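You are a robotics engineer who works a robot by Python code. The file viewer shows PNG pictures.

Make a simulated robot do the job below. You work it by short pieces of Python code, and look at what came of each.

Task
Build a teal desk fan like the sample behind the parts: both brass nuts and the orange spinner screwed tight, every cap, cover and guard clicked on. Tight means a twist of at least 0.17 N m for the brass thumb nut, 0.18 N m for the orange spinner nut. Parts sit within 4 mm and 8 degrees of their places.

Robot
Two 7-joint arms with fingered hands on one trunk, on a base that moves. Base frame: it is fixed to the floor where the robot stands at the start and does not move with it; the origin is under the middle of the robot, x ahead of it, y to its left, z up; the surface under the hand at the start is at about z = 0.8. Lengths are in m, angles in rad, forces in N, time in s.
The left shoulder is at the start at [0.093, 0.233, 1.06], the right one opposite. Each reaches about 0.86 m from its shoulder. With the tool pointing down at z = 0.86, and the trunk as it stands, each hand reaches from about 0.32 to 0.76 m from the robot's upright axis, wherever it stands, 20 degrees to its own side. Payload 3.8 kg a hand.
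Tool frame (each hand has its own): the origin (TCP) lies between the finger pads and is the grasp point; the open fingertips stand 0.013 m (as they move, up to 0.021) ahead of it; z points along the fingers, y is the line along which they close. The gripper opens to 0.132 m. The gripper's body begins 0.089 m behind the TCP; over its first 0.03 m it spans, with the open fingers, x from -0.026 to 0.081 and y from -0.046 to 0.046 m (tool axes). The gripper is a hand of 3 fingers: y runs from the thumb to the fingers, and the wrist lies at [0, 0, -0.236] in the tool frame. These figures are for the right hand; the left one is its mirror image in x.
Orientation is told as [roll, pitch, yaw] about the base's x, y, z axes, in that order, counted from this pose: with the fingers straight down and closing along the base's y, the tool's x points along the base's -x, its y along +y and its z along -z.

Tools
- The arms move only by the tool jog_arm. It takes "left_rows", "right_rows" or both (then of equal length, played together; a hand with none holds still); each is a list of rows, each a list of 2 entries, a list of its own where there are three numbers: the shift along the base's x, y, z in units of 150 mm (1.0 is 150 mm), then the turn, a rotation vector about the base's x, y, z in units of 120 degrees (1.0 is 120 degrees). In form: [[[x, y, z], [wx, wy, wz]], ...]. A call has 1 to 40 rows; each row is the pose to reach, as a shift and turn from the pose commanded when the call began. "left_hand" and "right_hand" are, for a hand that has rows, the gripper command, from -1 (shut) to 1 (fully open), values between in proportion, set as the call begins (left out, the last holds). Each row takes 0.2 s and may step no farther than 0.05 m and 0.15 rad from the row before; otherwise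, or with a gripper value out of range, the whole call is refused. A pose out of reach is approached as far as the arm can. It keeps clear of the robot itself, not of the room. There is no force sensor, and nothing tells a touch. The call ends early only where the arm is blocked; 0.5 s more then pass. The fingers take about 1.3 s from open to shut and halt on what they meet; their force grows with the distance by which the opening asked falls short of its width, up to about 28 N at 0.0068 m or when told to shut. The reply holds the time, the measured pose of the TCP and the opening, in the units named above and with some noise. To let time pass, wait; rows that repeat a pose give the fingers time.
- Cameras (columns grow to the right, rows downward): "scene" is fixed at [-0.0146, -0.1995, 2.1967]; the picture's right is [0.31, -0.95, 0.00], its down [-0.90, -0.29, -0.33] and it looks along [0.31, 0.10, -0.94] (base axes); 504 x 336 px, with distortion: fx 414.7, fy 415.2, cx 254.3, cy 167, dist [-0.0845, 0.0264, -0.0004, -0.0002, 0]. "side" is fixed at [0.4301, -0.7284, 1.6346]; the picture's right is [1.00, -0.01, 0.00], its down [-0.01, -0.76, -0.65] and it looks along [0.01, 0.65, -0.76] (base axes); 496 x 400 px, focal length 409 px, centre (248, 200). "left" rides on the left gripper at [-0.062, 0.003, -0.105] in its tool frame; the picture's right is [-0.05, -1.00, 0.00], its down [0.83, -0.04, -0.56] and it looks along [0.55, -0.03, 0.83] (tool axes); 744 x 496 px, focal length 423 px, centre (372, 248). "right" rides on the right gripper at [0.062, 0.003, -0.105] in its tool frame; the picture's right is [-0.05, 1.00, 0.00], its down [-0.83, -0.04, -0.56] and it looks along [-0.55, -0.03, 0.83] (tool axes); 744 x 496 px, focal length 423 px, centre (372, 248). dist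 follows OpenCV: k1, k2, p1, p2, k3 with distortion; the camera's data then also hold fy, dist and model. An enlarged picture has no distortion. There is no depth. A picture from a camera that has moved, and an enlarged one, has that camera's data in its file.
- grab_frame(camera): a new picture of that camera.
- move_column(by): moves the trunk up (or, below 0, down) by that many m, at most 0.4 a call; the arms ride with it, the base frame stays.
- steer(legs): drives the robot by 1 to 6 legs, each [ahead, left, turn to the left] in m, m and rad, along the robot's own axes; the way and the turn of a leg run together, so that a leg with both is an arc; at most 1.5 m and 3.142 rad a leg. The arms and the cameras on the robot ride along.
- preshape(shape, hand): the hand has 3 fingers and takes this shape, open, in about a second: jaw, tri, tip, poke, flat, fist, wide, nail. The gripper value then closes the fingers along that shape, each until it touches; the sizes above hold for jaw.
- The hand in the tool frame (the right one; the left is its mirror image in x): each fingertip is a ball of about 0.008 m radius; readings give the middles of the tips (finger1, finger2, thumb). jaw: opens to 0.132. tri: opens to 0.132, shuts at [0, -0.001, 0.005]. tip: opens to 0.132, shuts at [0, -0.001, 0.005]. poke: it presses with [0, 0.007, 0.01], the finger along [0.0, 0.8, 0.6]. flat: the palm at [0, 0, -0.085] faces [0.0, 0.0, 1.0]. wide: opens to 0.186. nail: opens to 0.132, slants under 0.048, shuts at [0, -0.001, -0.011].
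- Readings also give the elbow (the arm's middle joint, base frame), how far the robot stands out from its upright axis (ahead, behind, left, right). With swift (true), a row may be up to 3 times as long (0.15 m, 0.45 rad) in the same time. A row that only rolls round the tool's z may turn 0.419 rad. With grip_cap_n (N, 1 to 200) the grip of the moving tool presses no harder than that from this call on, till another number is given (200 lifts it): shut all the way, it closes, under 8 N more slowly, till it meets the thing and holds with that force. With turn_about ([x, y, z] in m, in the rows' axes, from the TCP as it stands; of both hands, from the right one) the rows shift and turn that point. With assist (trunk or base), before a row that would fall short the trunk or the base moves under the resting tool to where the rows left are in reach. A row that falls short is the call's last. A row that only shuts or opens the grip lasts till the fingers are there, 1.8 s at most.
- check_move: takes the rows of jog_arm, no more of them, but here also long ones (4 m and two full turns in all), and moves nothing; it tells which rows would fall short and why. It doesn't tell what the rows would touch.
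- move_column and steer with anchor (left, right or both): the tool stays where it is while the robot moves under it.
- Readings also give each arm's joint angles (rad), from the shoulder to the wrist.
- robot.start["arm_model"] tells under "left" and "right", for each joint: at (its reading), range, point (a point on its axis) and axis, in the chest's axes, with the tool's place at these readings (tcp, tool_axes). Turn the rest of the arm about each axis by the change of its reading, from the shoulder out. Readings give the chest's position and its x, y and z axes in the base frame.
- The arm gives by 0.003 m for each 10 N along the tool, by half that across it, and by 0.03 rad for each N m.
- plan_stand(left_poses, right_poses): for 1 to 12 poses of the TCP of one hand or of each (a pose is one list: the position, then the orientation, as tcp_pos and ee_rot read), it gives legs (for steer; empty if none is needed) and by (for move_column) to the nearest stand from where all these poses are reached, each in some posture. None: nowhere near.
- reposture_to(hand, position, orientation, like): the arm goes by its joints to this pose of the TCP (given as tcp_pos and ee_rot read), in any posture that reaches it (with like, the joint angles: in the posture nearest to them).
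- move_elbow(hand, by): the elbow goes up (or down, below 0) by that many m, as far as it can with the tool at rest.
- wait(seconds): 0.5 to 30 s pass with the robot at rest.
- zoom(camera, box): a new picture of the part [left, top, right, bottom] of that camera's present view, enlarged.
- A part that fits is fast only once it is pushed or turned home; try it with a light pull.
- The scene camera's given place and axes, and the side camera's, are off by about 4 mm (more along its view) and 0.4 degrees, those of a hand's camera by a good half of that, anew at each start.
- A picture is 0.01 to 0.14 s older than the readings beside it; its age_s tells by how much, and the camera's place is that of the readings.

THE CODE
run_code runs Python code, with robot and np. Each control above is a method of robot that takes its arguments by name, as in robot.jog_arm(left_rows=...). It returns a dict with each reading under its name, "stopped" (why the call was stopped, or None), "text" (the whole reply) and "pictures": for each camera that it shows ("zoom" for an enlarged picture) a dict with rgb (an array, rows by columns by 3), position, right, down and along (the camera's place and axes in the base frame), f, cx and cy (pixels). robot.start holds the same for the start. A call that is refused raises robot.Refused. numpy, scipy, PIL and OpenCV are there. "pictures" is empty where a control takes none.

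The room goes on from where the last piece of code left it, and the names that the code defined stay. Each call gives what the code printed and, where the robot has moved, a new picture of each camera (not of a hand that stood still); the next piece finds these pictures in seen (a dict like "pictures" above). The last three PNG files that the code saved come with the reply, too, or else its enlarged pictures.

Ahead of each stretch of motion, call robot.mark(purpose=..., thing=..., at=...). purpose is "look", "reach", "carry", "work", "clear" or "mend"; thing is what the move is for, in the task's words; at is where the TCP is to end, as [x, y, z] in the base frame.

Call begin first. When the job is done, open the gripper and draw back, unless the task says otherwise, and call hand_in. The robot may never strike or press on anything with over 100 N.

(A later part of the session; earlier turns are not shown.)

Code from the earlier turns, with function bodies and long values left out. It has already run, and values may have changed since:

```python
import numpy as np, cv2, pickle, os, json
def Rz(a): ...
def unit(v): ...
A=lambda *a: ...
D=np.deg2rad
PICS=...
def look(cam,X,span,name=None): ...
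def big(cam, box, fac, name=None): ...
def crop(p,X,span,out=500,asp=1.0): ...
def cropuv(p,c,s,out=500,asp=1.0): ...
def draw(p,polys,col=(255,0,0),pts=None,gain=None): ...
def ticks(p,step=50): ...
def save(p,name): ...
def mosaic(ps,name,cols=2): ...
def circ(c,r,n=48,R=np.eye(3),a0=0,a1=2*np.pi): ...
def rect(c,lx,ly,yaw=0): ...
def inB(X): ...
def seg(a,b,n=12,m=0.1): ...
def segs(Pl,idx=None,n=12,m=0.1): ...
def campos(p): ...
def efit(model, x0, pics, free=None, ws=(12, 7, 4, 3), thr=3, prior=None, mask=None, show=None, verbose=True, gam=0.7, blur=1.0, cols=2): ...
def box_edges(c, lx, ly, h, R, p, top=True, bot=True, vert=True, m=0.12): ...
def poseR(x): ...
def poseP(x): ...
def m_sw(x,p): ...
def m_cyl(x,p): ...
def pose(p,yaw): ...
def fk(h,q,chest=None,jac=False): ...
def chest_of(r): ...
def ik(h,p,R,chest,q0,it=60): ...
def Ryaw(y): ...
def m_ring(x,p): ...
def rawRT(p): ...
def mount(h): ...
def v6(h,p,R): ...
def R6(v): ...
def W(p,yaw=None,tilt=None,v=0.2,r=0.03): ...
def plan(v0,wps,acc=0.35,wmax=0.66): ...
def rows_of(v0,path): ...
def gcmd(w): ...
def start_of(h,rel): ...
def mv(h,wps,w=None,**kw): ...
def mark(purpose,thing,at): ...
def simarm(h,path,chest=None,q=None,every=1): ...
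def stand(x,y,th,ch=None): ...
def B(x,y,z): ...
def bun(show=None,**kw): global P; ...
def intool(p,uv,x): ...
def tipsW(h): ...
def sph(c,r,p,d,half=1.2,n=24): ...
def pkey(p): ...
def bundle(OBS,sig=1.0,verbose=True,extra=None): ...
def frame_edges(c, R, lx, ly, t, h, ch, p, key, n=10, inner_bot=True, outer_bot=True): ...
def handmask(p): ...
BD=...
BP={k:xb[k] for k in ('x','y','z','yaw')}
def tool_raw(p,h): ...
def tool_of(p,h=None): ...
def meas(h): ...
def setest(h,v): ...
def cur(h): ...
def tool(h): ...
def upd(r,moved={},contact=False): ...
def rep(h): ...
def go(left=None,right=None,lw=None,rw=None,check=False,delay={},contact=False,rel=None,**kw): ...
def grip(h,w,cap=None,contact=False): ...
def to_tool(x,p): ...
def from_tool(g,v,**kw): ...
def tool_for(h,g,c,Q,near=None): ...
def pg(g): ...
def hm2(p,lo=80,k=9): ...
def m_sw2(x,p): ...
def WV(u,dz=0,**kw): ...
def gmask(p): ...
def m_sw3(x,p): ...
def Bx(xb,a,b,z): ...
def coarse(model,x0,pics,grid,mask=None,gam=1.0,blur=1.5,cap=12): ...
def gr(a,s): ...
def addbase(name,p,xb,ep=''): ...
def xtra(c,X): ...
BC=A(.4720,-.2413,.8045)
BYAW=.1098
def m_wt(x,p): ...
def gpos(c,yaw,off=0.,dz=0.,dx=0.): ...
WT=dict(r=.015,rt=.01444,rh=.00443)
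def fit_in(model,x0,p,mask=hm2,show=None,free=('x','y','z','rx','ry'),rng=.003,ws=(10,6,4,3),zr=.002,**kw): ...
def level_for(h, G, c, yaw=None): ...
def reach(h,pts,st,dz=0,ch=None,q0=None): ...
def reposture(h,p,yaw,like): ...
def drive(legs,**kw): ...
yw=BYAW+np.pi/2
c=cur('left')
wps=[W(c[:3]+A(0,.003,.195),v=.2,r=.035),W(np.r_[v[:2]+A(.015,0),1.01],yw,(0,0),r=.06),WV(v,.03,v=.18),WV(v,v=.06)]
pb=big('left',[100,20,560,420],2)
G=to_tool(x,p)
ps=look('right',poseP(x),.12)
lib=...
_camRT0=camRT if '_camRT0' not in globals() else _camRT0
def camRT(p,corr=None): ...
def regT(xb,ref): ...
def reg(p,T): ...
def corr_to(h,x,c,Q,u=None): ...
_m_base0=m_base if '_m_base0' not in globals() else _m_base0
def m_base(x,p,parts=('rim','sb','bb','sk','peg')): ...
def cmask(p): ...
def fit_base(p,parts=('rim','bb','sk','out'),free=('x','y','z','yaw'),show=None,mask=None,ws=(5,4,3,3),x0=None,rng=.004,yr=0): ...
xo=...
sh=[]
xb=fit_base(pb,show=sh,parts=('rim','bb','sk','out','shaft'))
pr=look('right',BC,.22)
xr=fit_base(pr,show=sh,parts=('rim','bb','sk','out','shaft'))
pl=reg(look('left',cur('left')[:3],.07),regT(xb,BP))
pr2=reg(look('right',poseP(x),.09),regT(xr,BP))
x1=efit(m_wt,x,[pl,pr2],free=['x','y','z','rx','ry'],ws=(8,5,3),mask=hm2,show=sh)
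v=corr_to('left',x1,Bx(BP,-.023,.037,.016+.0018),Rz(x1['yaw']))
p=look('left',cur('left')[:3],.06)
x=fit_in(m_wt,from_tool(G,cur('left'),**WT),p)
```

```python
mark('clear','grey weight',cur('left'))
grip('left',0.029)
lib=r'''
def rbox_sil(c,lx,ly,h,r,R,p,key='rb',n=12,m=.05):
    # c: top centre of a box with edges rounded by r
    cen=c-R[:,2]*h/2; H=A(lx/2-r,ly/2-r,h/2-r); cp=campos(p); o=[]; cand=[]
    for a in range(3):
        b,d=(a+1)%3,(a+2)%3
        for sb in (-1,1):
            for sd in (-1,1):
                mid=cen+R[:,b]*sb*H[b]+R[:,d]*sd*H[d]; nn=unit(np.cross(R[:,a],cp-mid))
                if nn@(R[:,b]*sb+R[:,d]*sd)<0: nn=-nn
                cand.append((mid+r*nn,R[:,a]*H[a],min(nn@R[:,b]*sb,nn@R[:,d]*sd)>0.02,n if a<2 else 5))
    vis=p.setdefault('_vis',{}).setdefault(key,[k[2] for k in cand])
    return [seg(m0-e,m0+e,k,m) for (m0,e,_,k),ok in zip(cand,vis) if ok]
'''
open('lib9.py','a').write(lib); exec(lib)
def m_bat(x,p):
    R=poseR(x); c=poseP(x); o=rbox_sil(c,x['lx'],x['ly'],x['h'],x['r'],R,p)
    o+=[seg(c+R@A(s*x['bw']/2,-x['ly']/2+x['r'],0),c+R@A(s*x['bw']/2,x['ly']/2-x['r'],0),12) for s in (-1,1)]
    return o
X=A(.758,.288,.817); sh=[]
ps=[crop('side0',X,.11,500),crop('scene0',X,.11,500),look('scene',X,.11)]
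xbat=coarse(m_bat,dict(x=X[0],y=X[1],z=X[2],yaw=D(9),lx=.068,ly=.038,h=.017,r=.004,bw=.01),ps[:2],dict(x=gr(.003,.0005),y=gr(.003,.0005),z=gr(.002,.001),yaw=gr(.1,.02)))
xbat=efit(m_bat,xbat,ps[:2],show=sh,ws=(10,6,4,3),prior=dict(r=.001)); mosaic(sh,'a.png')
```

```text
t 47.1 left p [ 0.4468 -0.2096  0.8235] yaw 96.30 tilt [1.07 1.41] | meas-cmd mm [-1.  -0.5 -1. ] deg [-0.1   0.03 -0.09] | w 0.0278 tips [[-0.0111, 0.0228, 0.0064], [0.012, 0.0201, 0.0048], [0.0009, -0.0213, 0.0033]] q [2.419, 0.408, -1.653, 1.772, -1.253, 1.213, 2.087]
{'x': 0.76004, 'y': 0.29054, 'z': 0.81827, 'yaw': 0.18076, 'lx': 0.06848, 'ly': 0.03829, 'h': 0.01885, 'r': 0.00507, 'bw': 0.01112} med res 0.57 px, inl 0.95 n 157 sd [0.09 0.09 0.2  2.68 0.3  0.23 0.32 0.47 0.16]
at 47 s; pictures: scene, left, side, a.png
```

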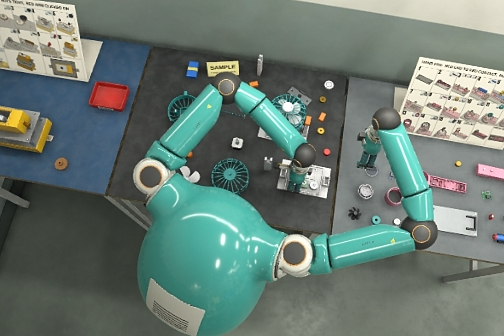

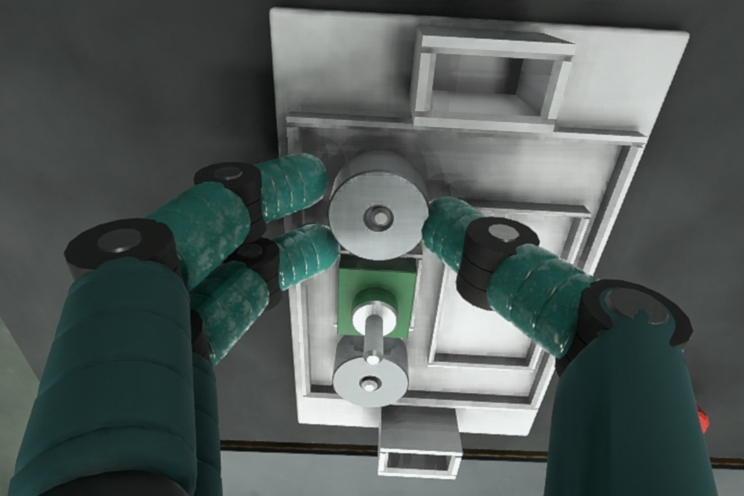

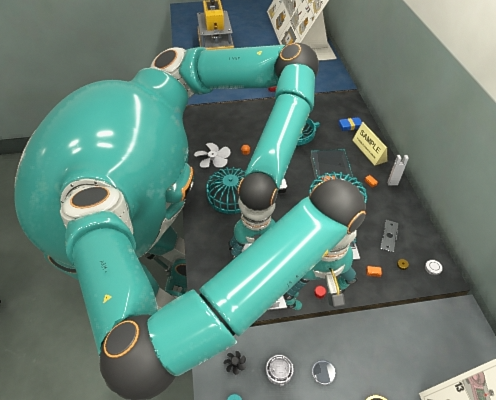

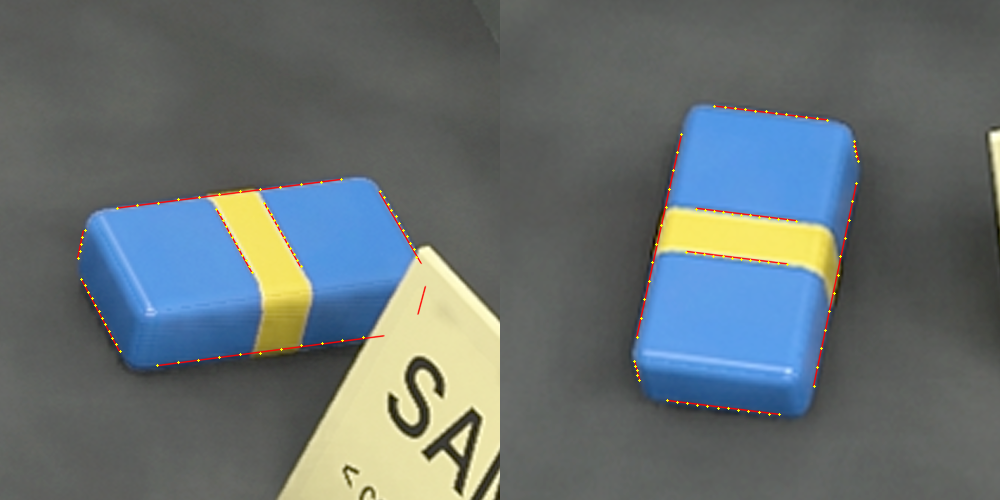

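```python
yw=xbat['yaw']+np.pi/2; g=np.r_[poseP(xbat)[:2],.817]; c=cur('left')
wps=[W(c[:3]+A(0,0,.13),tilt=(0,0),r=.04),W((.475,0,.96),r=.08,v=.22),W(g+A(0,0,.10),yw,v=.22)]
mv('left',wps,check=True)
mark('reach','battery',g)
mv('left',wps)
l4=big('left',[100,0,744,496],2,'left4'); save(ticks(l4,100),'a.png')
sh=[]
p=look('left',poseP(xbat),.12); x=fit_in(m_bat,xbat,p,free=('x','y','z','yaw'),show=sh,rng=.004)
pr=look('right',BC,.2); sh.append(pr); mosaic(sh,'b.png')
```

```text
20 rows: every row is in reach
left fingertips at the last pose, as now bent (base frame): [[0.735, 0.298, 0.911], [0.742, 0.275, 0.912], [0.78, 0.294, 0.914]]
t 51.4 left p [0.7607 0.2899 0.9166] yaw 100.34 tilt [-0.23 -0.02] | meas-cmd mm [ 1.1 -1.  -0.7] deg [-0.03 -0.38 -0.03] | w 0.0287 tips [[-0.012, 0.0218, 0.0056], [0.0124, 0.0222, 0.0049], [-0.0001, -0.0234, 0.0041]] q [2.213, 1.536, -1.656, 1.339, -1.274, 1.567, 0.637]
{'x': 0.76134, 'y': 0.29017, 'z': 0.81819, 'yaw': 0.18333, 'lx': 0.06848, 'ly': 0.03829, 'h': 0.01885, 'r': 0.00507, 'bw': 0.01112} med res 0.40 px, inl 0.91 n 82 sd [0.03 0.07 0.21 2.34]
at 51 s; pictures: scene, left, side, a.png, b.png
```

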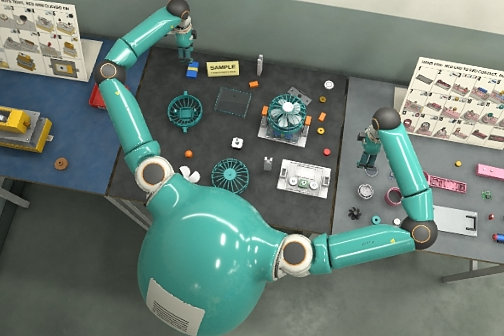

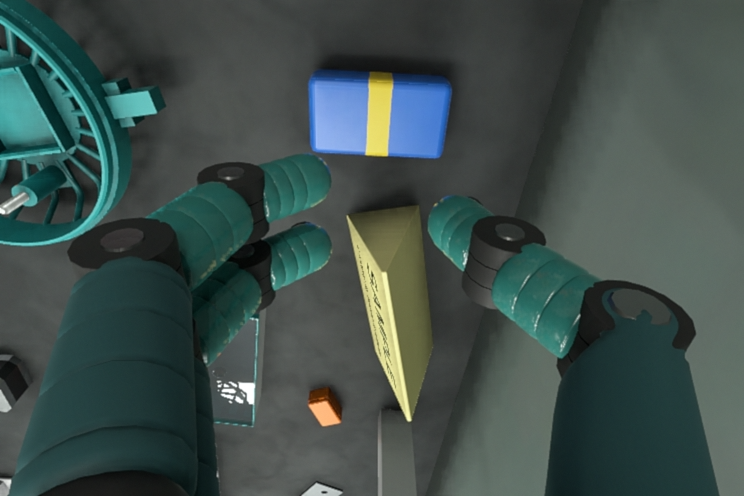

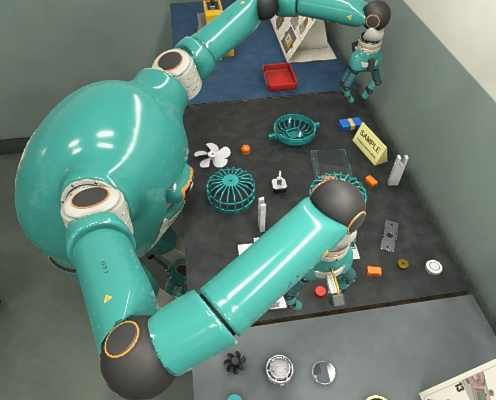

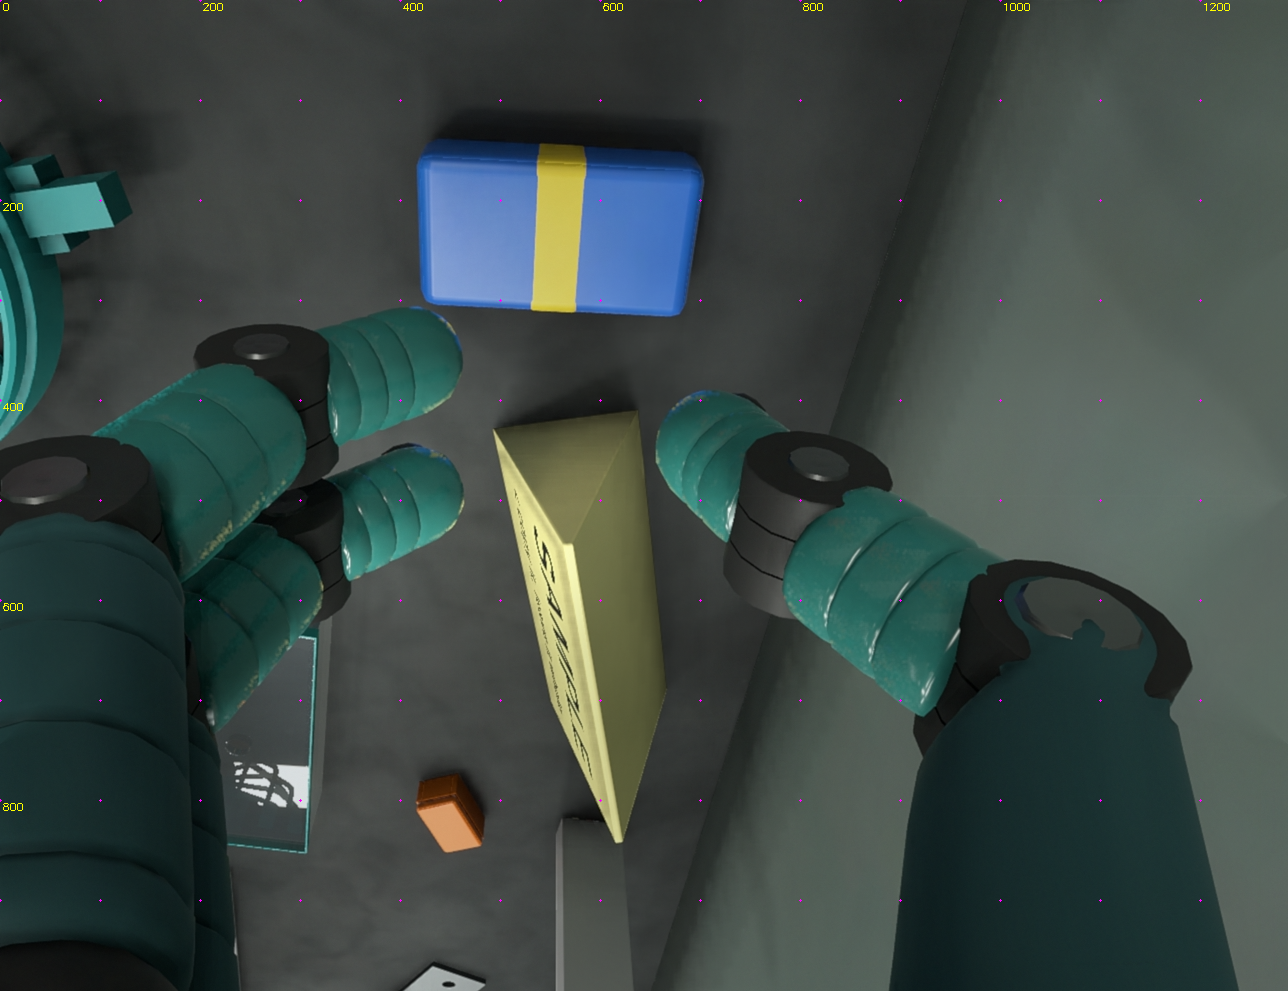

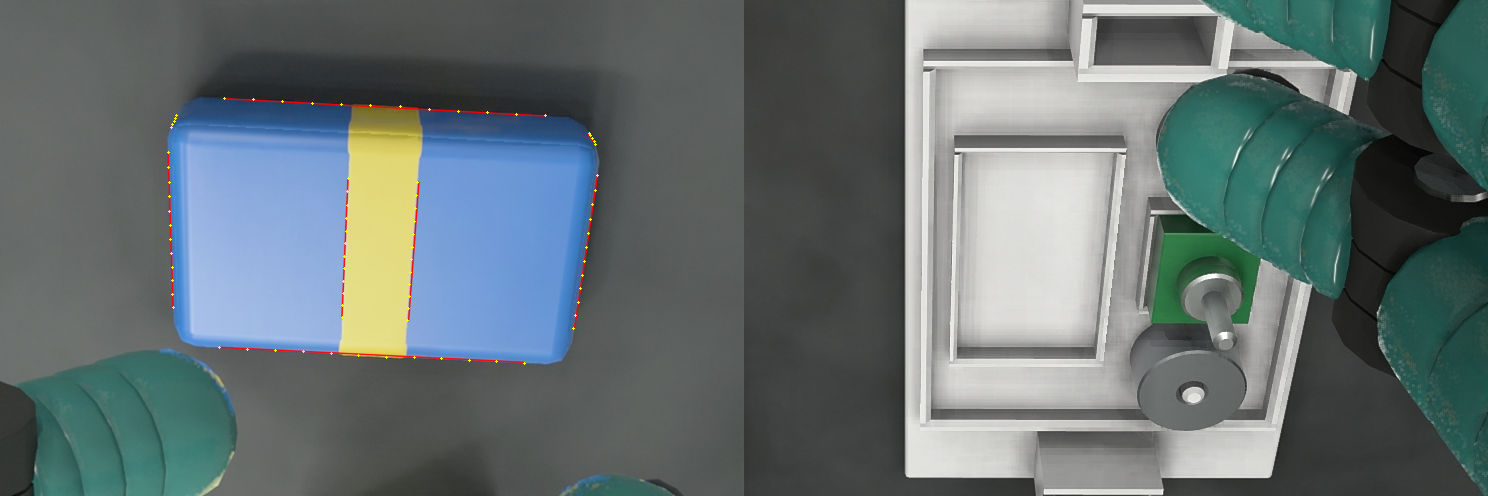

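```python
RGC=A(.579,.250,.82)
look('scene',RGC,.2,'scene_rg'); big('left',[0,0,190,260],4,'left_rg')
xbat=x; yw=x['yaw']+np.pi/2; g=np.r_[poseP(x)[:2]-A(.0005,0),.817]
mark('reach','battery',g)
mv('left',[W(g+A(0,0,.03),yw,(0,0),v=.12),W(g,v=.06)],0.088)
grip('left',0,cap=18)
p=look('left',cur('left')[:3],.11); x=fit_in(m_bat,dict(xbat,rx=0,ry=0),p,free=('x','y','z','yaw','rx','ry'),show='a.png'); G=to_tool(x,p); pg(G)
mosaic([PICS['scene_rg'],PICS['left_rg']],'b.png')
```

```text
t 53.2 left p [0.7605 0.2907 0.8175] yaw 100.62 tilt [0.12 0.02] | meas-cmd mm [-0.8  1.2  1.1] deg [0.26 0.27 0.05] | w 0.0856 tips [[-0.0112, 0.0518, 0.0045], [0.0121, 0.0524, 0.0046], [0.0004, -0.0531, 0.0039]] q [2.021, 1.511, -1.681, 1.396, -1.307, 1.346, 0.672]
t 55.1 left p [0.7605 0.2907 0.8175] yaw 100.62 tilt [0.12 0.02] | meas-cmd mm [-0.6  0.8  0.4] deg [0.14 0.15 0.03] | w 0.062 tips [[-0.012, 0.038, 0.0052], [0.0123, 0.0385, 0.0049], [-0.0003, -0.0406, 0.0037]] q [2.019, 1.513, -1.679, 1.396, -1.307, 1.346, 0.672]
{'x': 0.76208, 'y': 0.29046, 'z': 0.81934, 'yaw': 0.17547, 'lx': 0.06848, 'ly': 0.03829, 'h': 0.01885, 'r': 0.00507, 'bw': 0.01112, 'rx': -0.0625, 'ry': -0.01261} med res 0.48 px, inl 0.74 n 62 sd [ 0.06  0.16  0.2   3.6  16.36  7.04]
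in hand mm [ 0.54 -1.54 -1.83] axis tilt deg [-3.77  0.05] x-axis [ 0.0098 -1.     -0.0015]
at 55 s; pictures: scene, left, side, a.png, b.png
```

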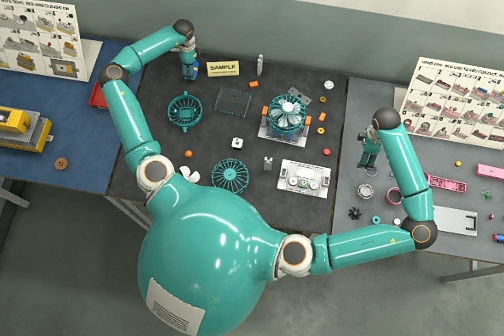

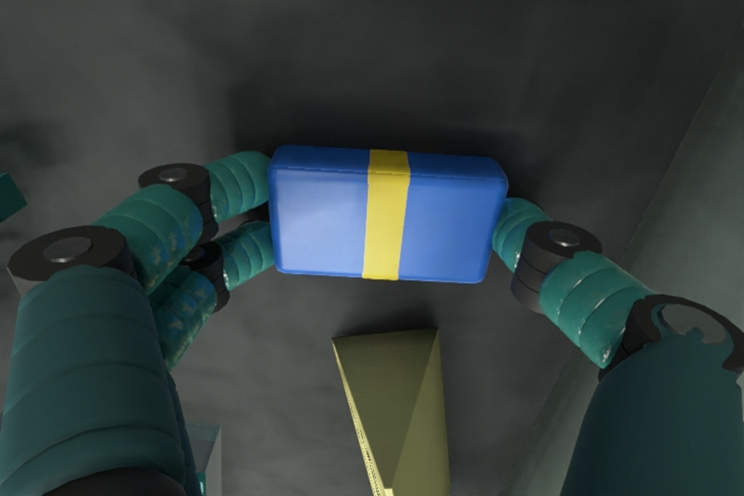

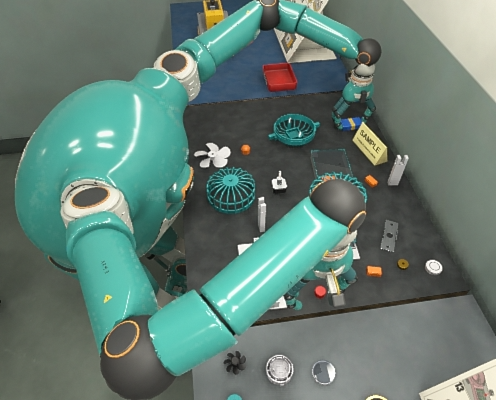

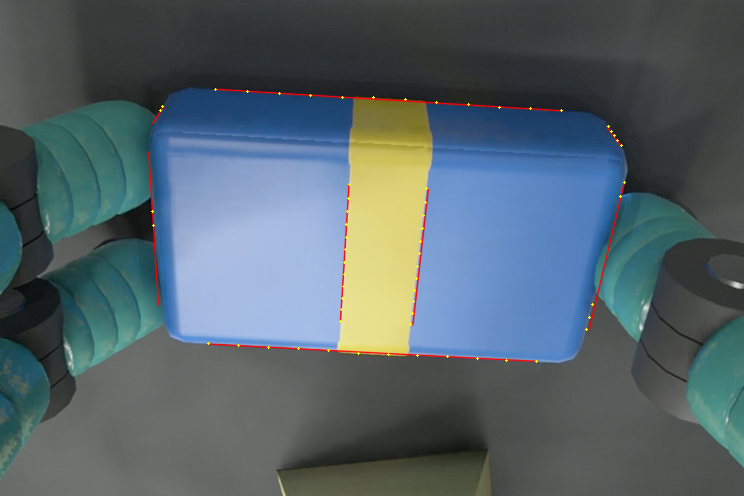

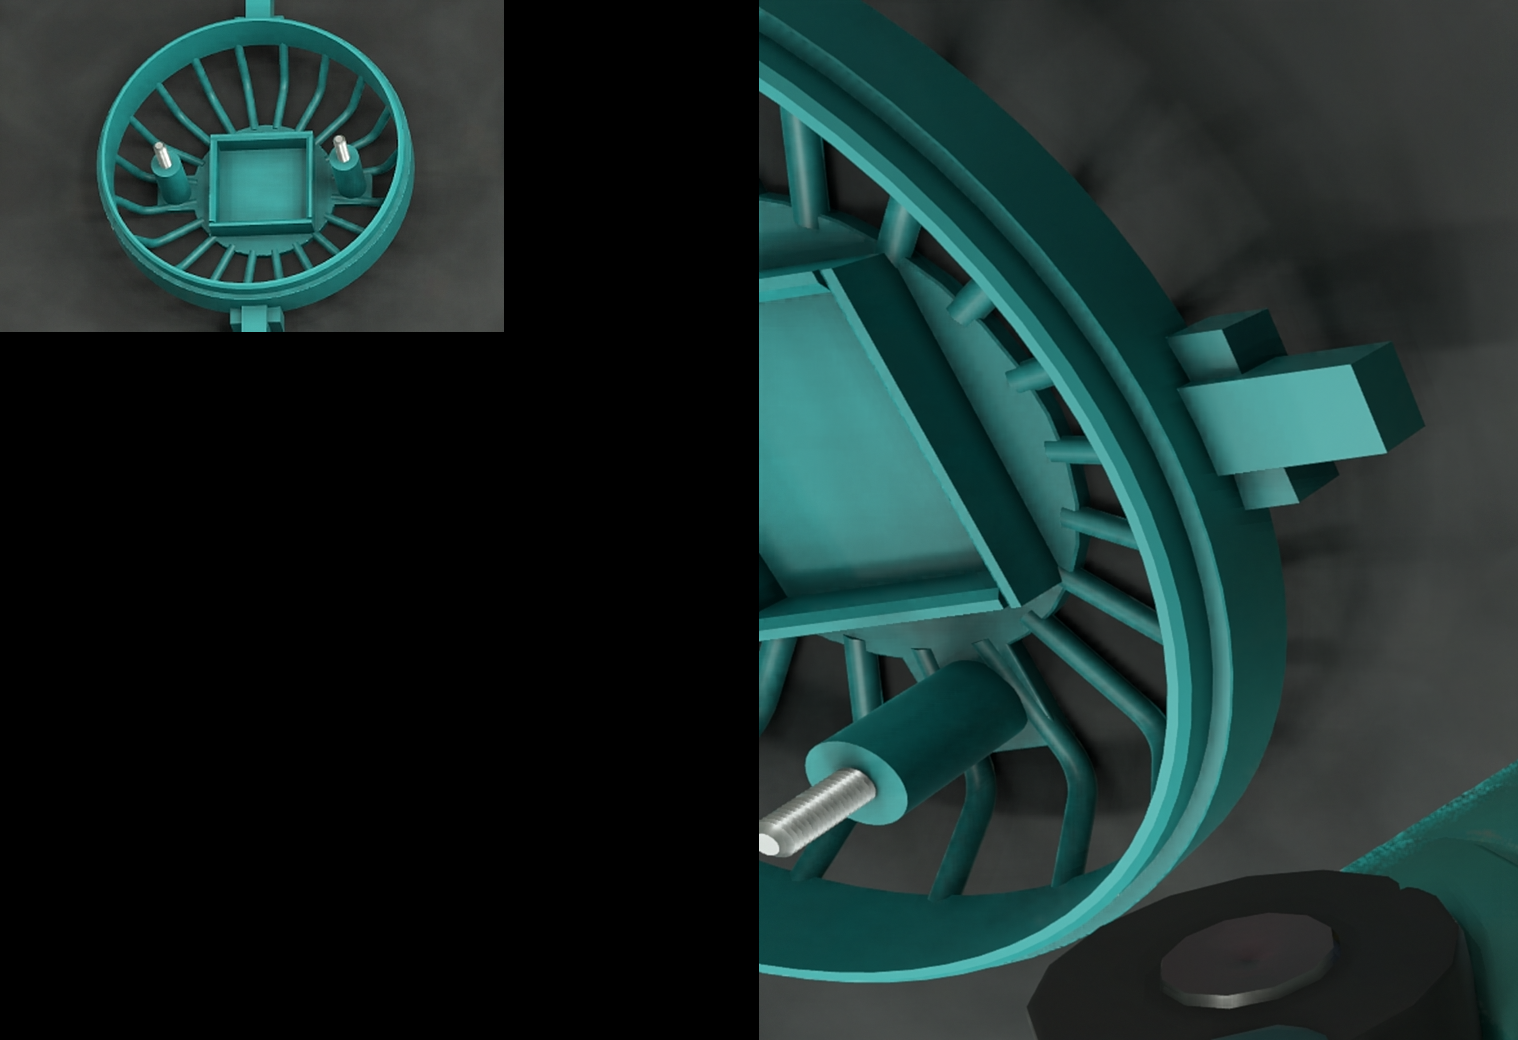

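```python
x=fit_in(m_bat,dict(xbat,rx=0,ry=0),p,free=('x','y','z','yaw')); G=to_tool(x,p); pg(G)
c=cur('left'); v=corr_to('left',x,Bx(BP,.02184,0,.018+.016),Rz(BYAW-np.pi/2)); print(v)
wps=[W(c[:3]+A(0,0,.10),r=.04),W((.475,0,.96),D(40),r=.08,v=.22),WV(v,.12,r=.04),WV(v,.03,v=.15),WV(v,v=.06)]
mv('left',wps,check=True)
mark('carry','battery',v)
mv('left',wps)
def two(model,x0,h='left',span=.11,parts=('rim','bb','sk','out'),free=('x','y','z','yaw','rx','ry'),other=True,show='a.png',mask=hm2,box=(0,0,744,440),extra=[],**kw):
    sh=[]; o='right' if h=='left' else 'left'
    pb=big(h,list(box),1.5); xb=fit_base(pb,show=sh,parts=parts); ps=[reg(look(h,poseP(x0),span),regT(xb,BP))]
    if other:
        pr=look(o,BC,.24); xr=fit_base(pr,show=sh,parts=parts); ps.append(reg(look(o,poseP(x0),span*1.2),regT(xr,BP)))
    for cam in extra:
        pr=look(cam,BC,.24); xr=fit_base(pr,parts=parts,free=('x','y','yaw')); ps.append(reg(look(cam,poseP(x0),span*1.2),regT(xr,BP)))
    x=fit_in(model,x0,ps,free=free,show=sh,mask=mask,**kw)
    mosaic([cropuv(s,(s['rgb'].shape[1]/2,s['rgb'].shape[0]/2),min(1,800/s['rgb'].shape[1]),800,.66) for s in sh],show); return x
BAT={k:xbat[k] for k in ('lx','ly','h','r','bw')}
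x=two(m_bat,from_tool(G,cur('left'),**BAT))
print((poseP(x)-Bx(BP,.02184,0,.018))*1000, np.degrees(x['yaw']-BYAW))
```

```text
{'x': 0.76215, 'y': 0.29006, 'z': 0.82001, 'yaw': 0.17485, 'lx': 0.06848, 'ly': 0.03829, 'h': 0.01885, 'r': 0.00507, 'bw': 0.01112, 'rx': 0.0, 'ry': 0.0} med res 0.63 px, inl 0.65 n 60 sd [0.06 0.09 0.22 3.01]
in hand mm [ 0.95 -1.53 -2.51] axis tilt deg [-0.12 -0.  ] x-axis [ 0.0105 -0.9999  0.    ]
[ 0.4945 -0.2373  0.836   0.1203  0.0002 -0.0021]
25 rows: every row is in reach
left fingertips at the last pose, as now bent (base frame): [[0.501, -0.198, 0.831], [0.477, -0.201, 0.831], [0.499, -0.278, 0.832]]
t 60.5 left p [ 0.4943 -0.2373  0.8354] yaw 7.04 tilt [-0.04 -0.03] | meas-cmd mm [-0.3 -0.  -1. ] deg [ 0.24 -0.09  0.15] | w 0.0618 tips [[-0.012, 0.038, 0.0052], [0.0123, 0.0385, 0.0049], [-0.0003, -0.0406, 0.0037]] q [2.313, 0.387, -1.524, 1.58, -1.342, 1.372, 0.408]
{'x': 0.4719, 'y': -0.24081, 'z': 0.80531, 'yaw': 0.10863} med res 0.52 px, inl 0.81 n 242 sd [0.05 0.07 0.1  0.85]
  base - BP mm [-0.1   0.49  0.81 -1.17]
{'x': 0.47272, 'y': -0.24099, 'z': 0.80491, 'yaw': 0.11136} med res 0.26 px, inl 0.92 n 177 sd [0.07 0.13 0.21 0.71]
  base - BP mm [0.72 0.31 0.41 1.56]
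{'x': 0.49326, 'y': -0.23952, 'z': 0.83624, 'yaw': -1.4539, 'rx': -0.00112, 'ry': 0.00467, 'lx': 0.06848, 'ly': 0.03829, 'h': 0.01885, 'r': 0.00507, 'bw': 0.01112} med res 0.53 px, inl 0.76 n 94 sd [ 0.13  0.06  0.14  2.09  5.25 10.98]
[-0.447  -0.6107 13.7432] -89.59336263204071
at 61 s; pictures: scene, left, side, a.png
```

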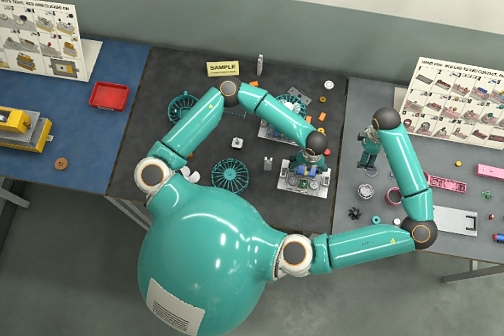

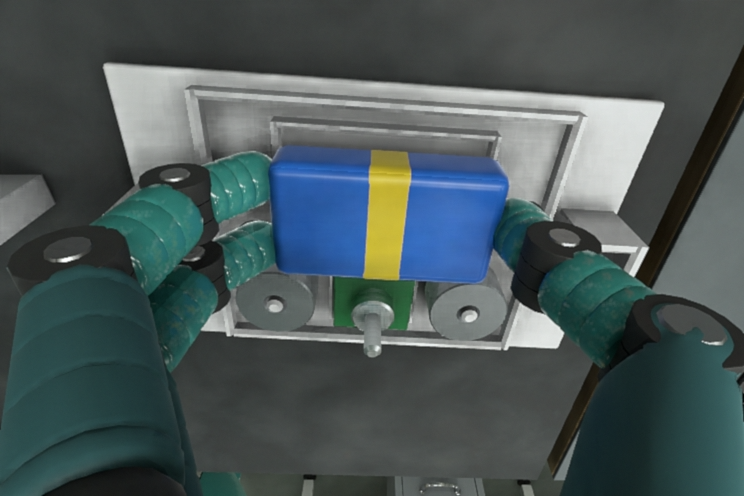

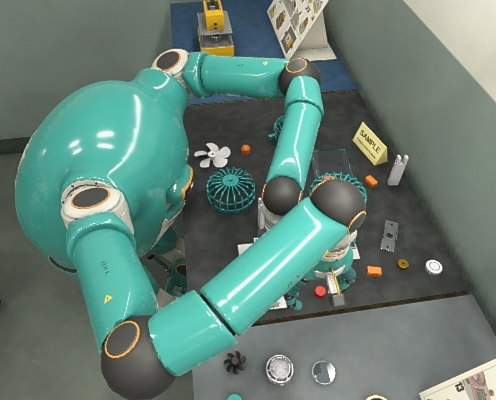

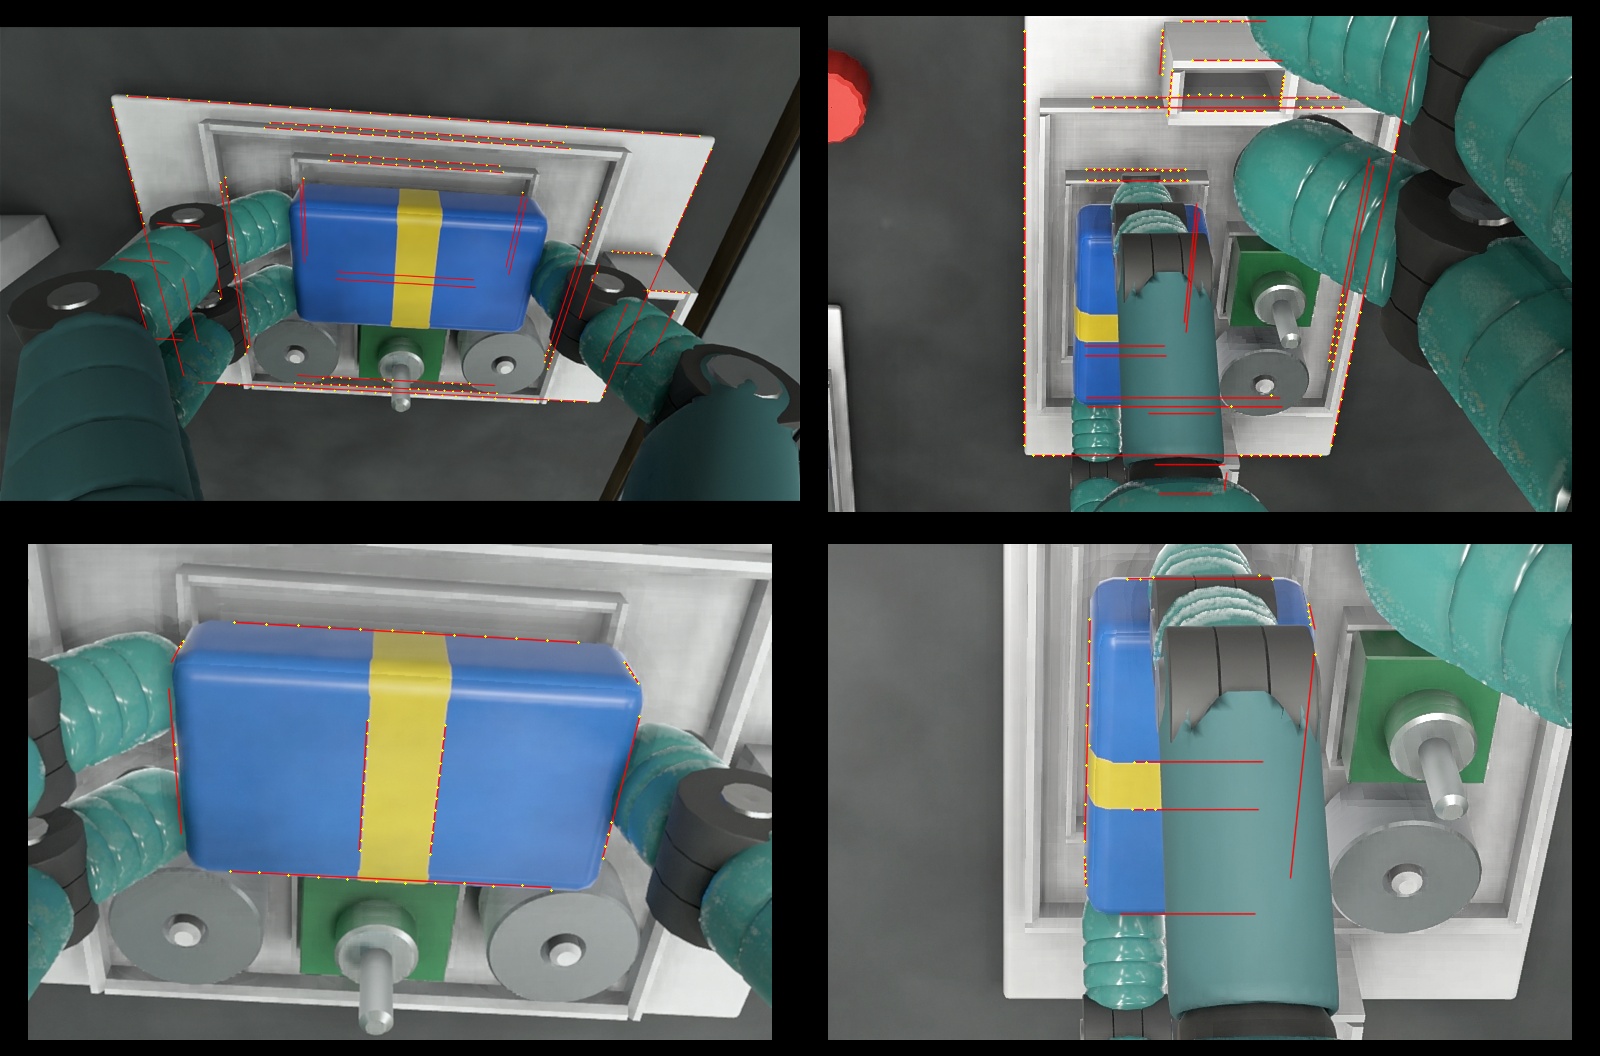

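```python
v=corr_to('left',dict(x,rx=0,ry=0),Bx(BP,.02184,0,.018+.002),Rz(BYAW-np.pi/2)); print(v)
mark('carry','battery',v)
mv('left',[WV(v,.008,v=.02,r=.001),WV(v,v=.025)])
p=look('left',cur('left')[:3],.11); x=fit_in(m_bat,from_tool(G,cur('left'),**BAT),p,free=('x','y','z','yaw'),show='a.png'); pg(to_tool(x,p))
mark('clear','battery',v)
grip('left',0.076)
x=two(m_bat,dict(x,z=x['z']-.002),show='b.png'); print((poseP(x)-Bx(BP,.02184,0,.018))*1000, np.degrees(x['yaw']-BYAW))
```

```text
[ 0.4948 -0.2367  0.8237  0.1157 -0.0008 -0.0006]
t 61.7 left p [ 0.4946 -0.2369  0.8241] yaw 6.64 tilt [-0.05  0.01] | meas-cmd mm [-0.7 -0.8  1.8] deg [ 0.02 -0.05  0.18] | w 0.0618 tips [[-0.012, 0.038, 0.0052], [0.0123, 0.0385, 0.0049], [-0.0003, -0.0406, 0.0037]] q [2.297, 0.382, -1.536, 1.583, -1.36, 1.356, 0.403]
{'x': 0.49336, 'y': -0.23873, 'z': 0.82541, 'yaw': -1.46463, 'rx': -0.00116, 'ry': 0.00228, 'lx': 0.06848, 'ly': 0.03829, 'h': 0.01885, 'r': 0.00507, 'bw': 0.01112} med res 0.61 px, inl 0.85 n 62 sd [0.09 0.06 0.17 2.6 ]
in hand mm [ 1.47 -1.7  -1.34] axis tilt deg [-0.12 -0.  ] x-axis [ 0.0096 -1.      0.    ]
t 62.8 left p [ 0.4946 -0.2369  0.8241] yaw 6.64 tilt [-0.05  0.01] | meas-cmd mm [-0.5 -0.7  1.4] deg [ 0.01 -0.03  0.12] | w 0.0753 tips [[-0.012, 0.0455, 0.0049], [0.0121, 0.0456, 0.0046], [-0.001, -0.0484, 0.004]] q [2.297, 0.382, -1.536, 1.583, -1.36, 1.356, 0.403]
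{'x': 0.47215, 'y': -0.24117, 'z': 0.80497, 'yaw': 0.11054} med res 0.54 px, inl 0.87 n 222 sd [0.05 0.06 0.08 0.83]
  base - BP mm [0.15 0.13 0.47 0.74]
{'x': 0.47278, 'y': -0.24098, 'z': 0.80486, 'yaw': 0.11112} med res 0.19 px, inl 0.88 n 167 sd [0.07 0.12 0.2  0.69]
  base - BP mm [0.78 0.32 0.36 1.32]
{'x': 0.49363, 'y': -0.23901, 'z': 0.82308, 'yaw': -1.46306, 'rx': -0.00333, 'ry': 0.01147, 'lx': 0.06848, 'ly': 0.03829, 'h': 0.01885, 'r': 0.00507, 'bw': 0.01112} med res 0.79 px, inl 0.68 n 117 sd [ 0.16  0.05  0.1   2.28  4.84 11.45]
[-0.0818 -0.1     0.5804] -90.11825914596021
at 63 s; pictures: scene, left, side, a.png, b.png
```

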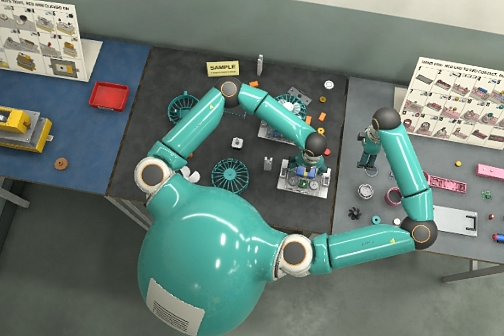

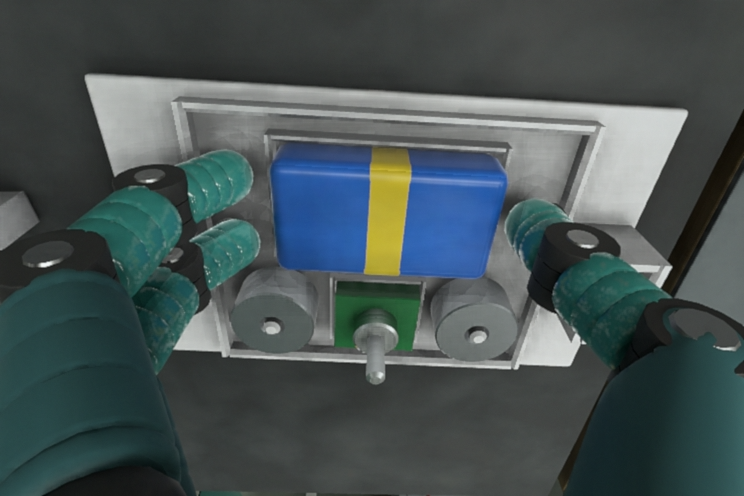

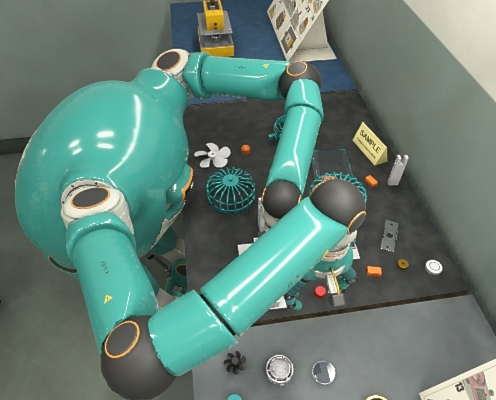

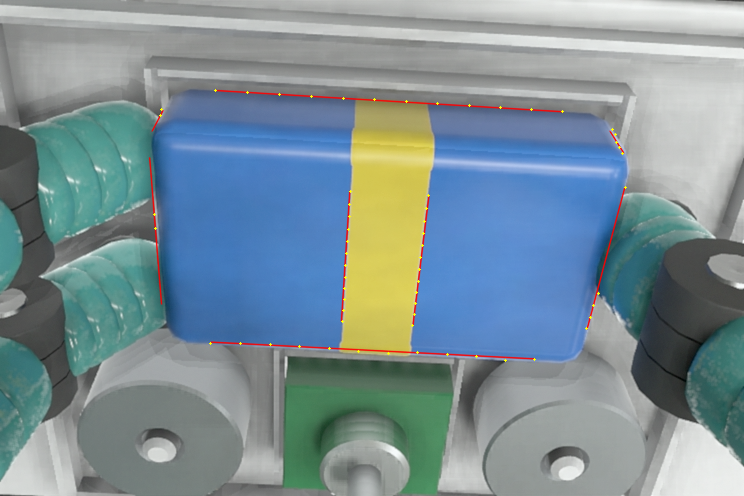

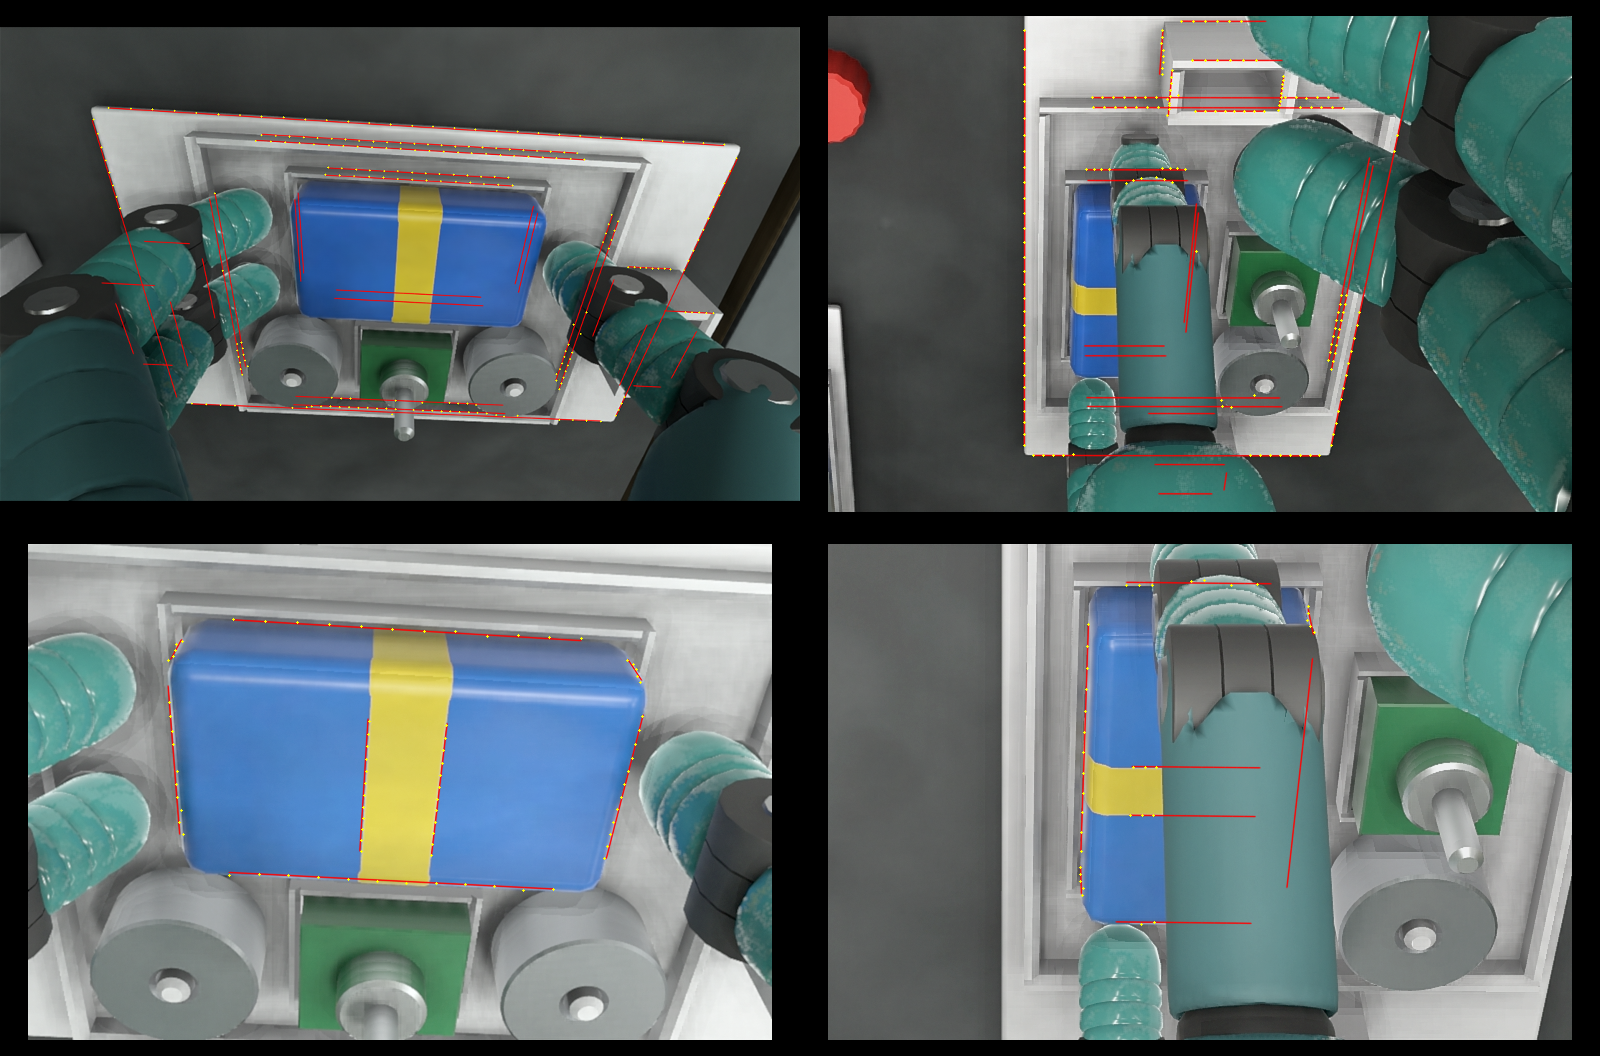

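```python
def m_cov(x,p):
    R=poseR(x); c=poseP(x)
    o=box_edges(c,x['lx'],x['ly'],x['h'],R,p,vert=False,m=.05)
    o+=[circ(c+R@A(x['hx'],0,0),x['hr'],20,R)]
    return o
X=A(.669,.094,.826); sh=[]
ps=[crop('scene0',X,.17,800,.8),crop('side0',X,.17,800,.8),crop('left2',X+A(.02,-.02,0),.12,800,.8)]
xc=efit(m_cov,dict(x=.6697,y=.0943,z=.826,yaw=D(2.7),lx=.096,ly=.116,h=.026,hx=.023,hr=.004),ps,ws=(12,8,5,3),show=sh,gam=.6,thr=1.5); mosaic(sh,'a.png')
save(ticks(crop('left2',A(.715,.04,.82),.05,800)),'b.png')
```

```text
{'x': 0.66926, 'y': 0.09401, 'z': 0.8268, 'yaw': 0.04566, 'lx': 0.09599, 'ly': 0.11704, 'h': 0.02652, 'hx': 0.02309, 'hr': 0.004} med res 0.67 px, inl 0.75 n 181 sd [0.05 0.06 0.11 1.18 0.1  0.1  0.2  0.12 0.08]
at 63 s; pictures: a.png, b.png
```

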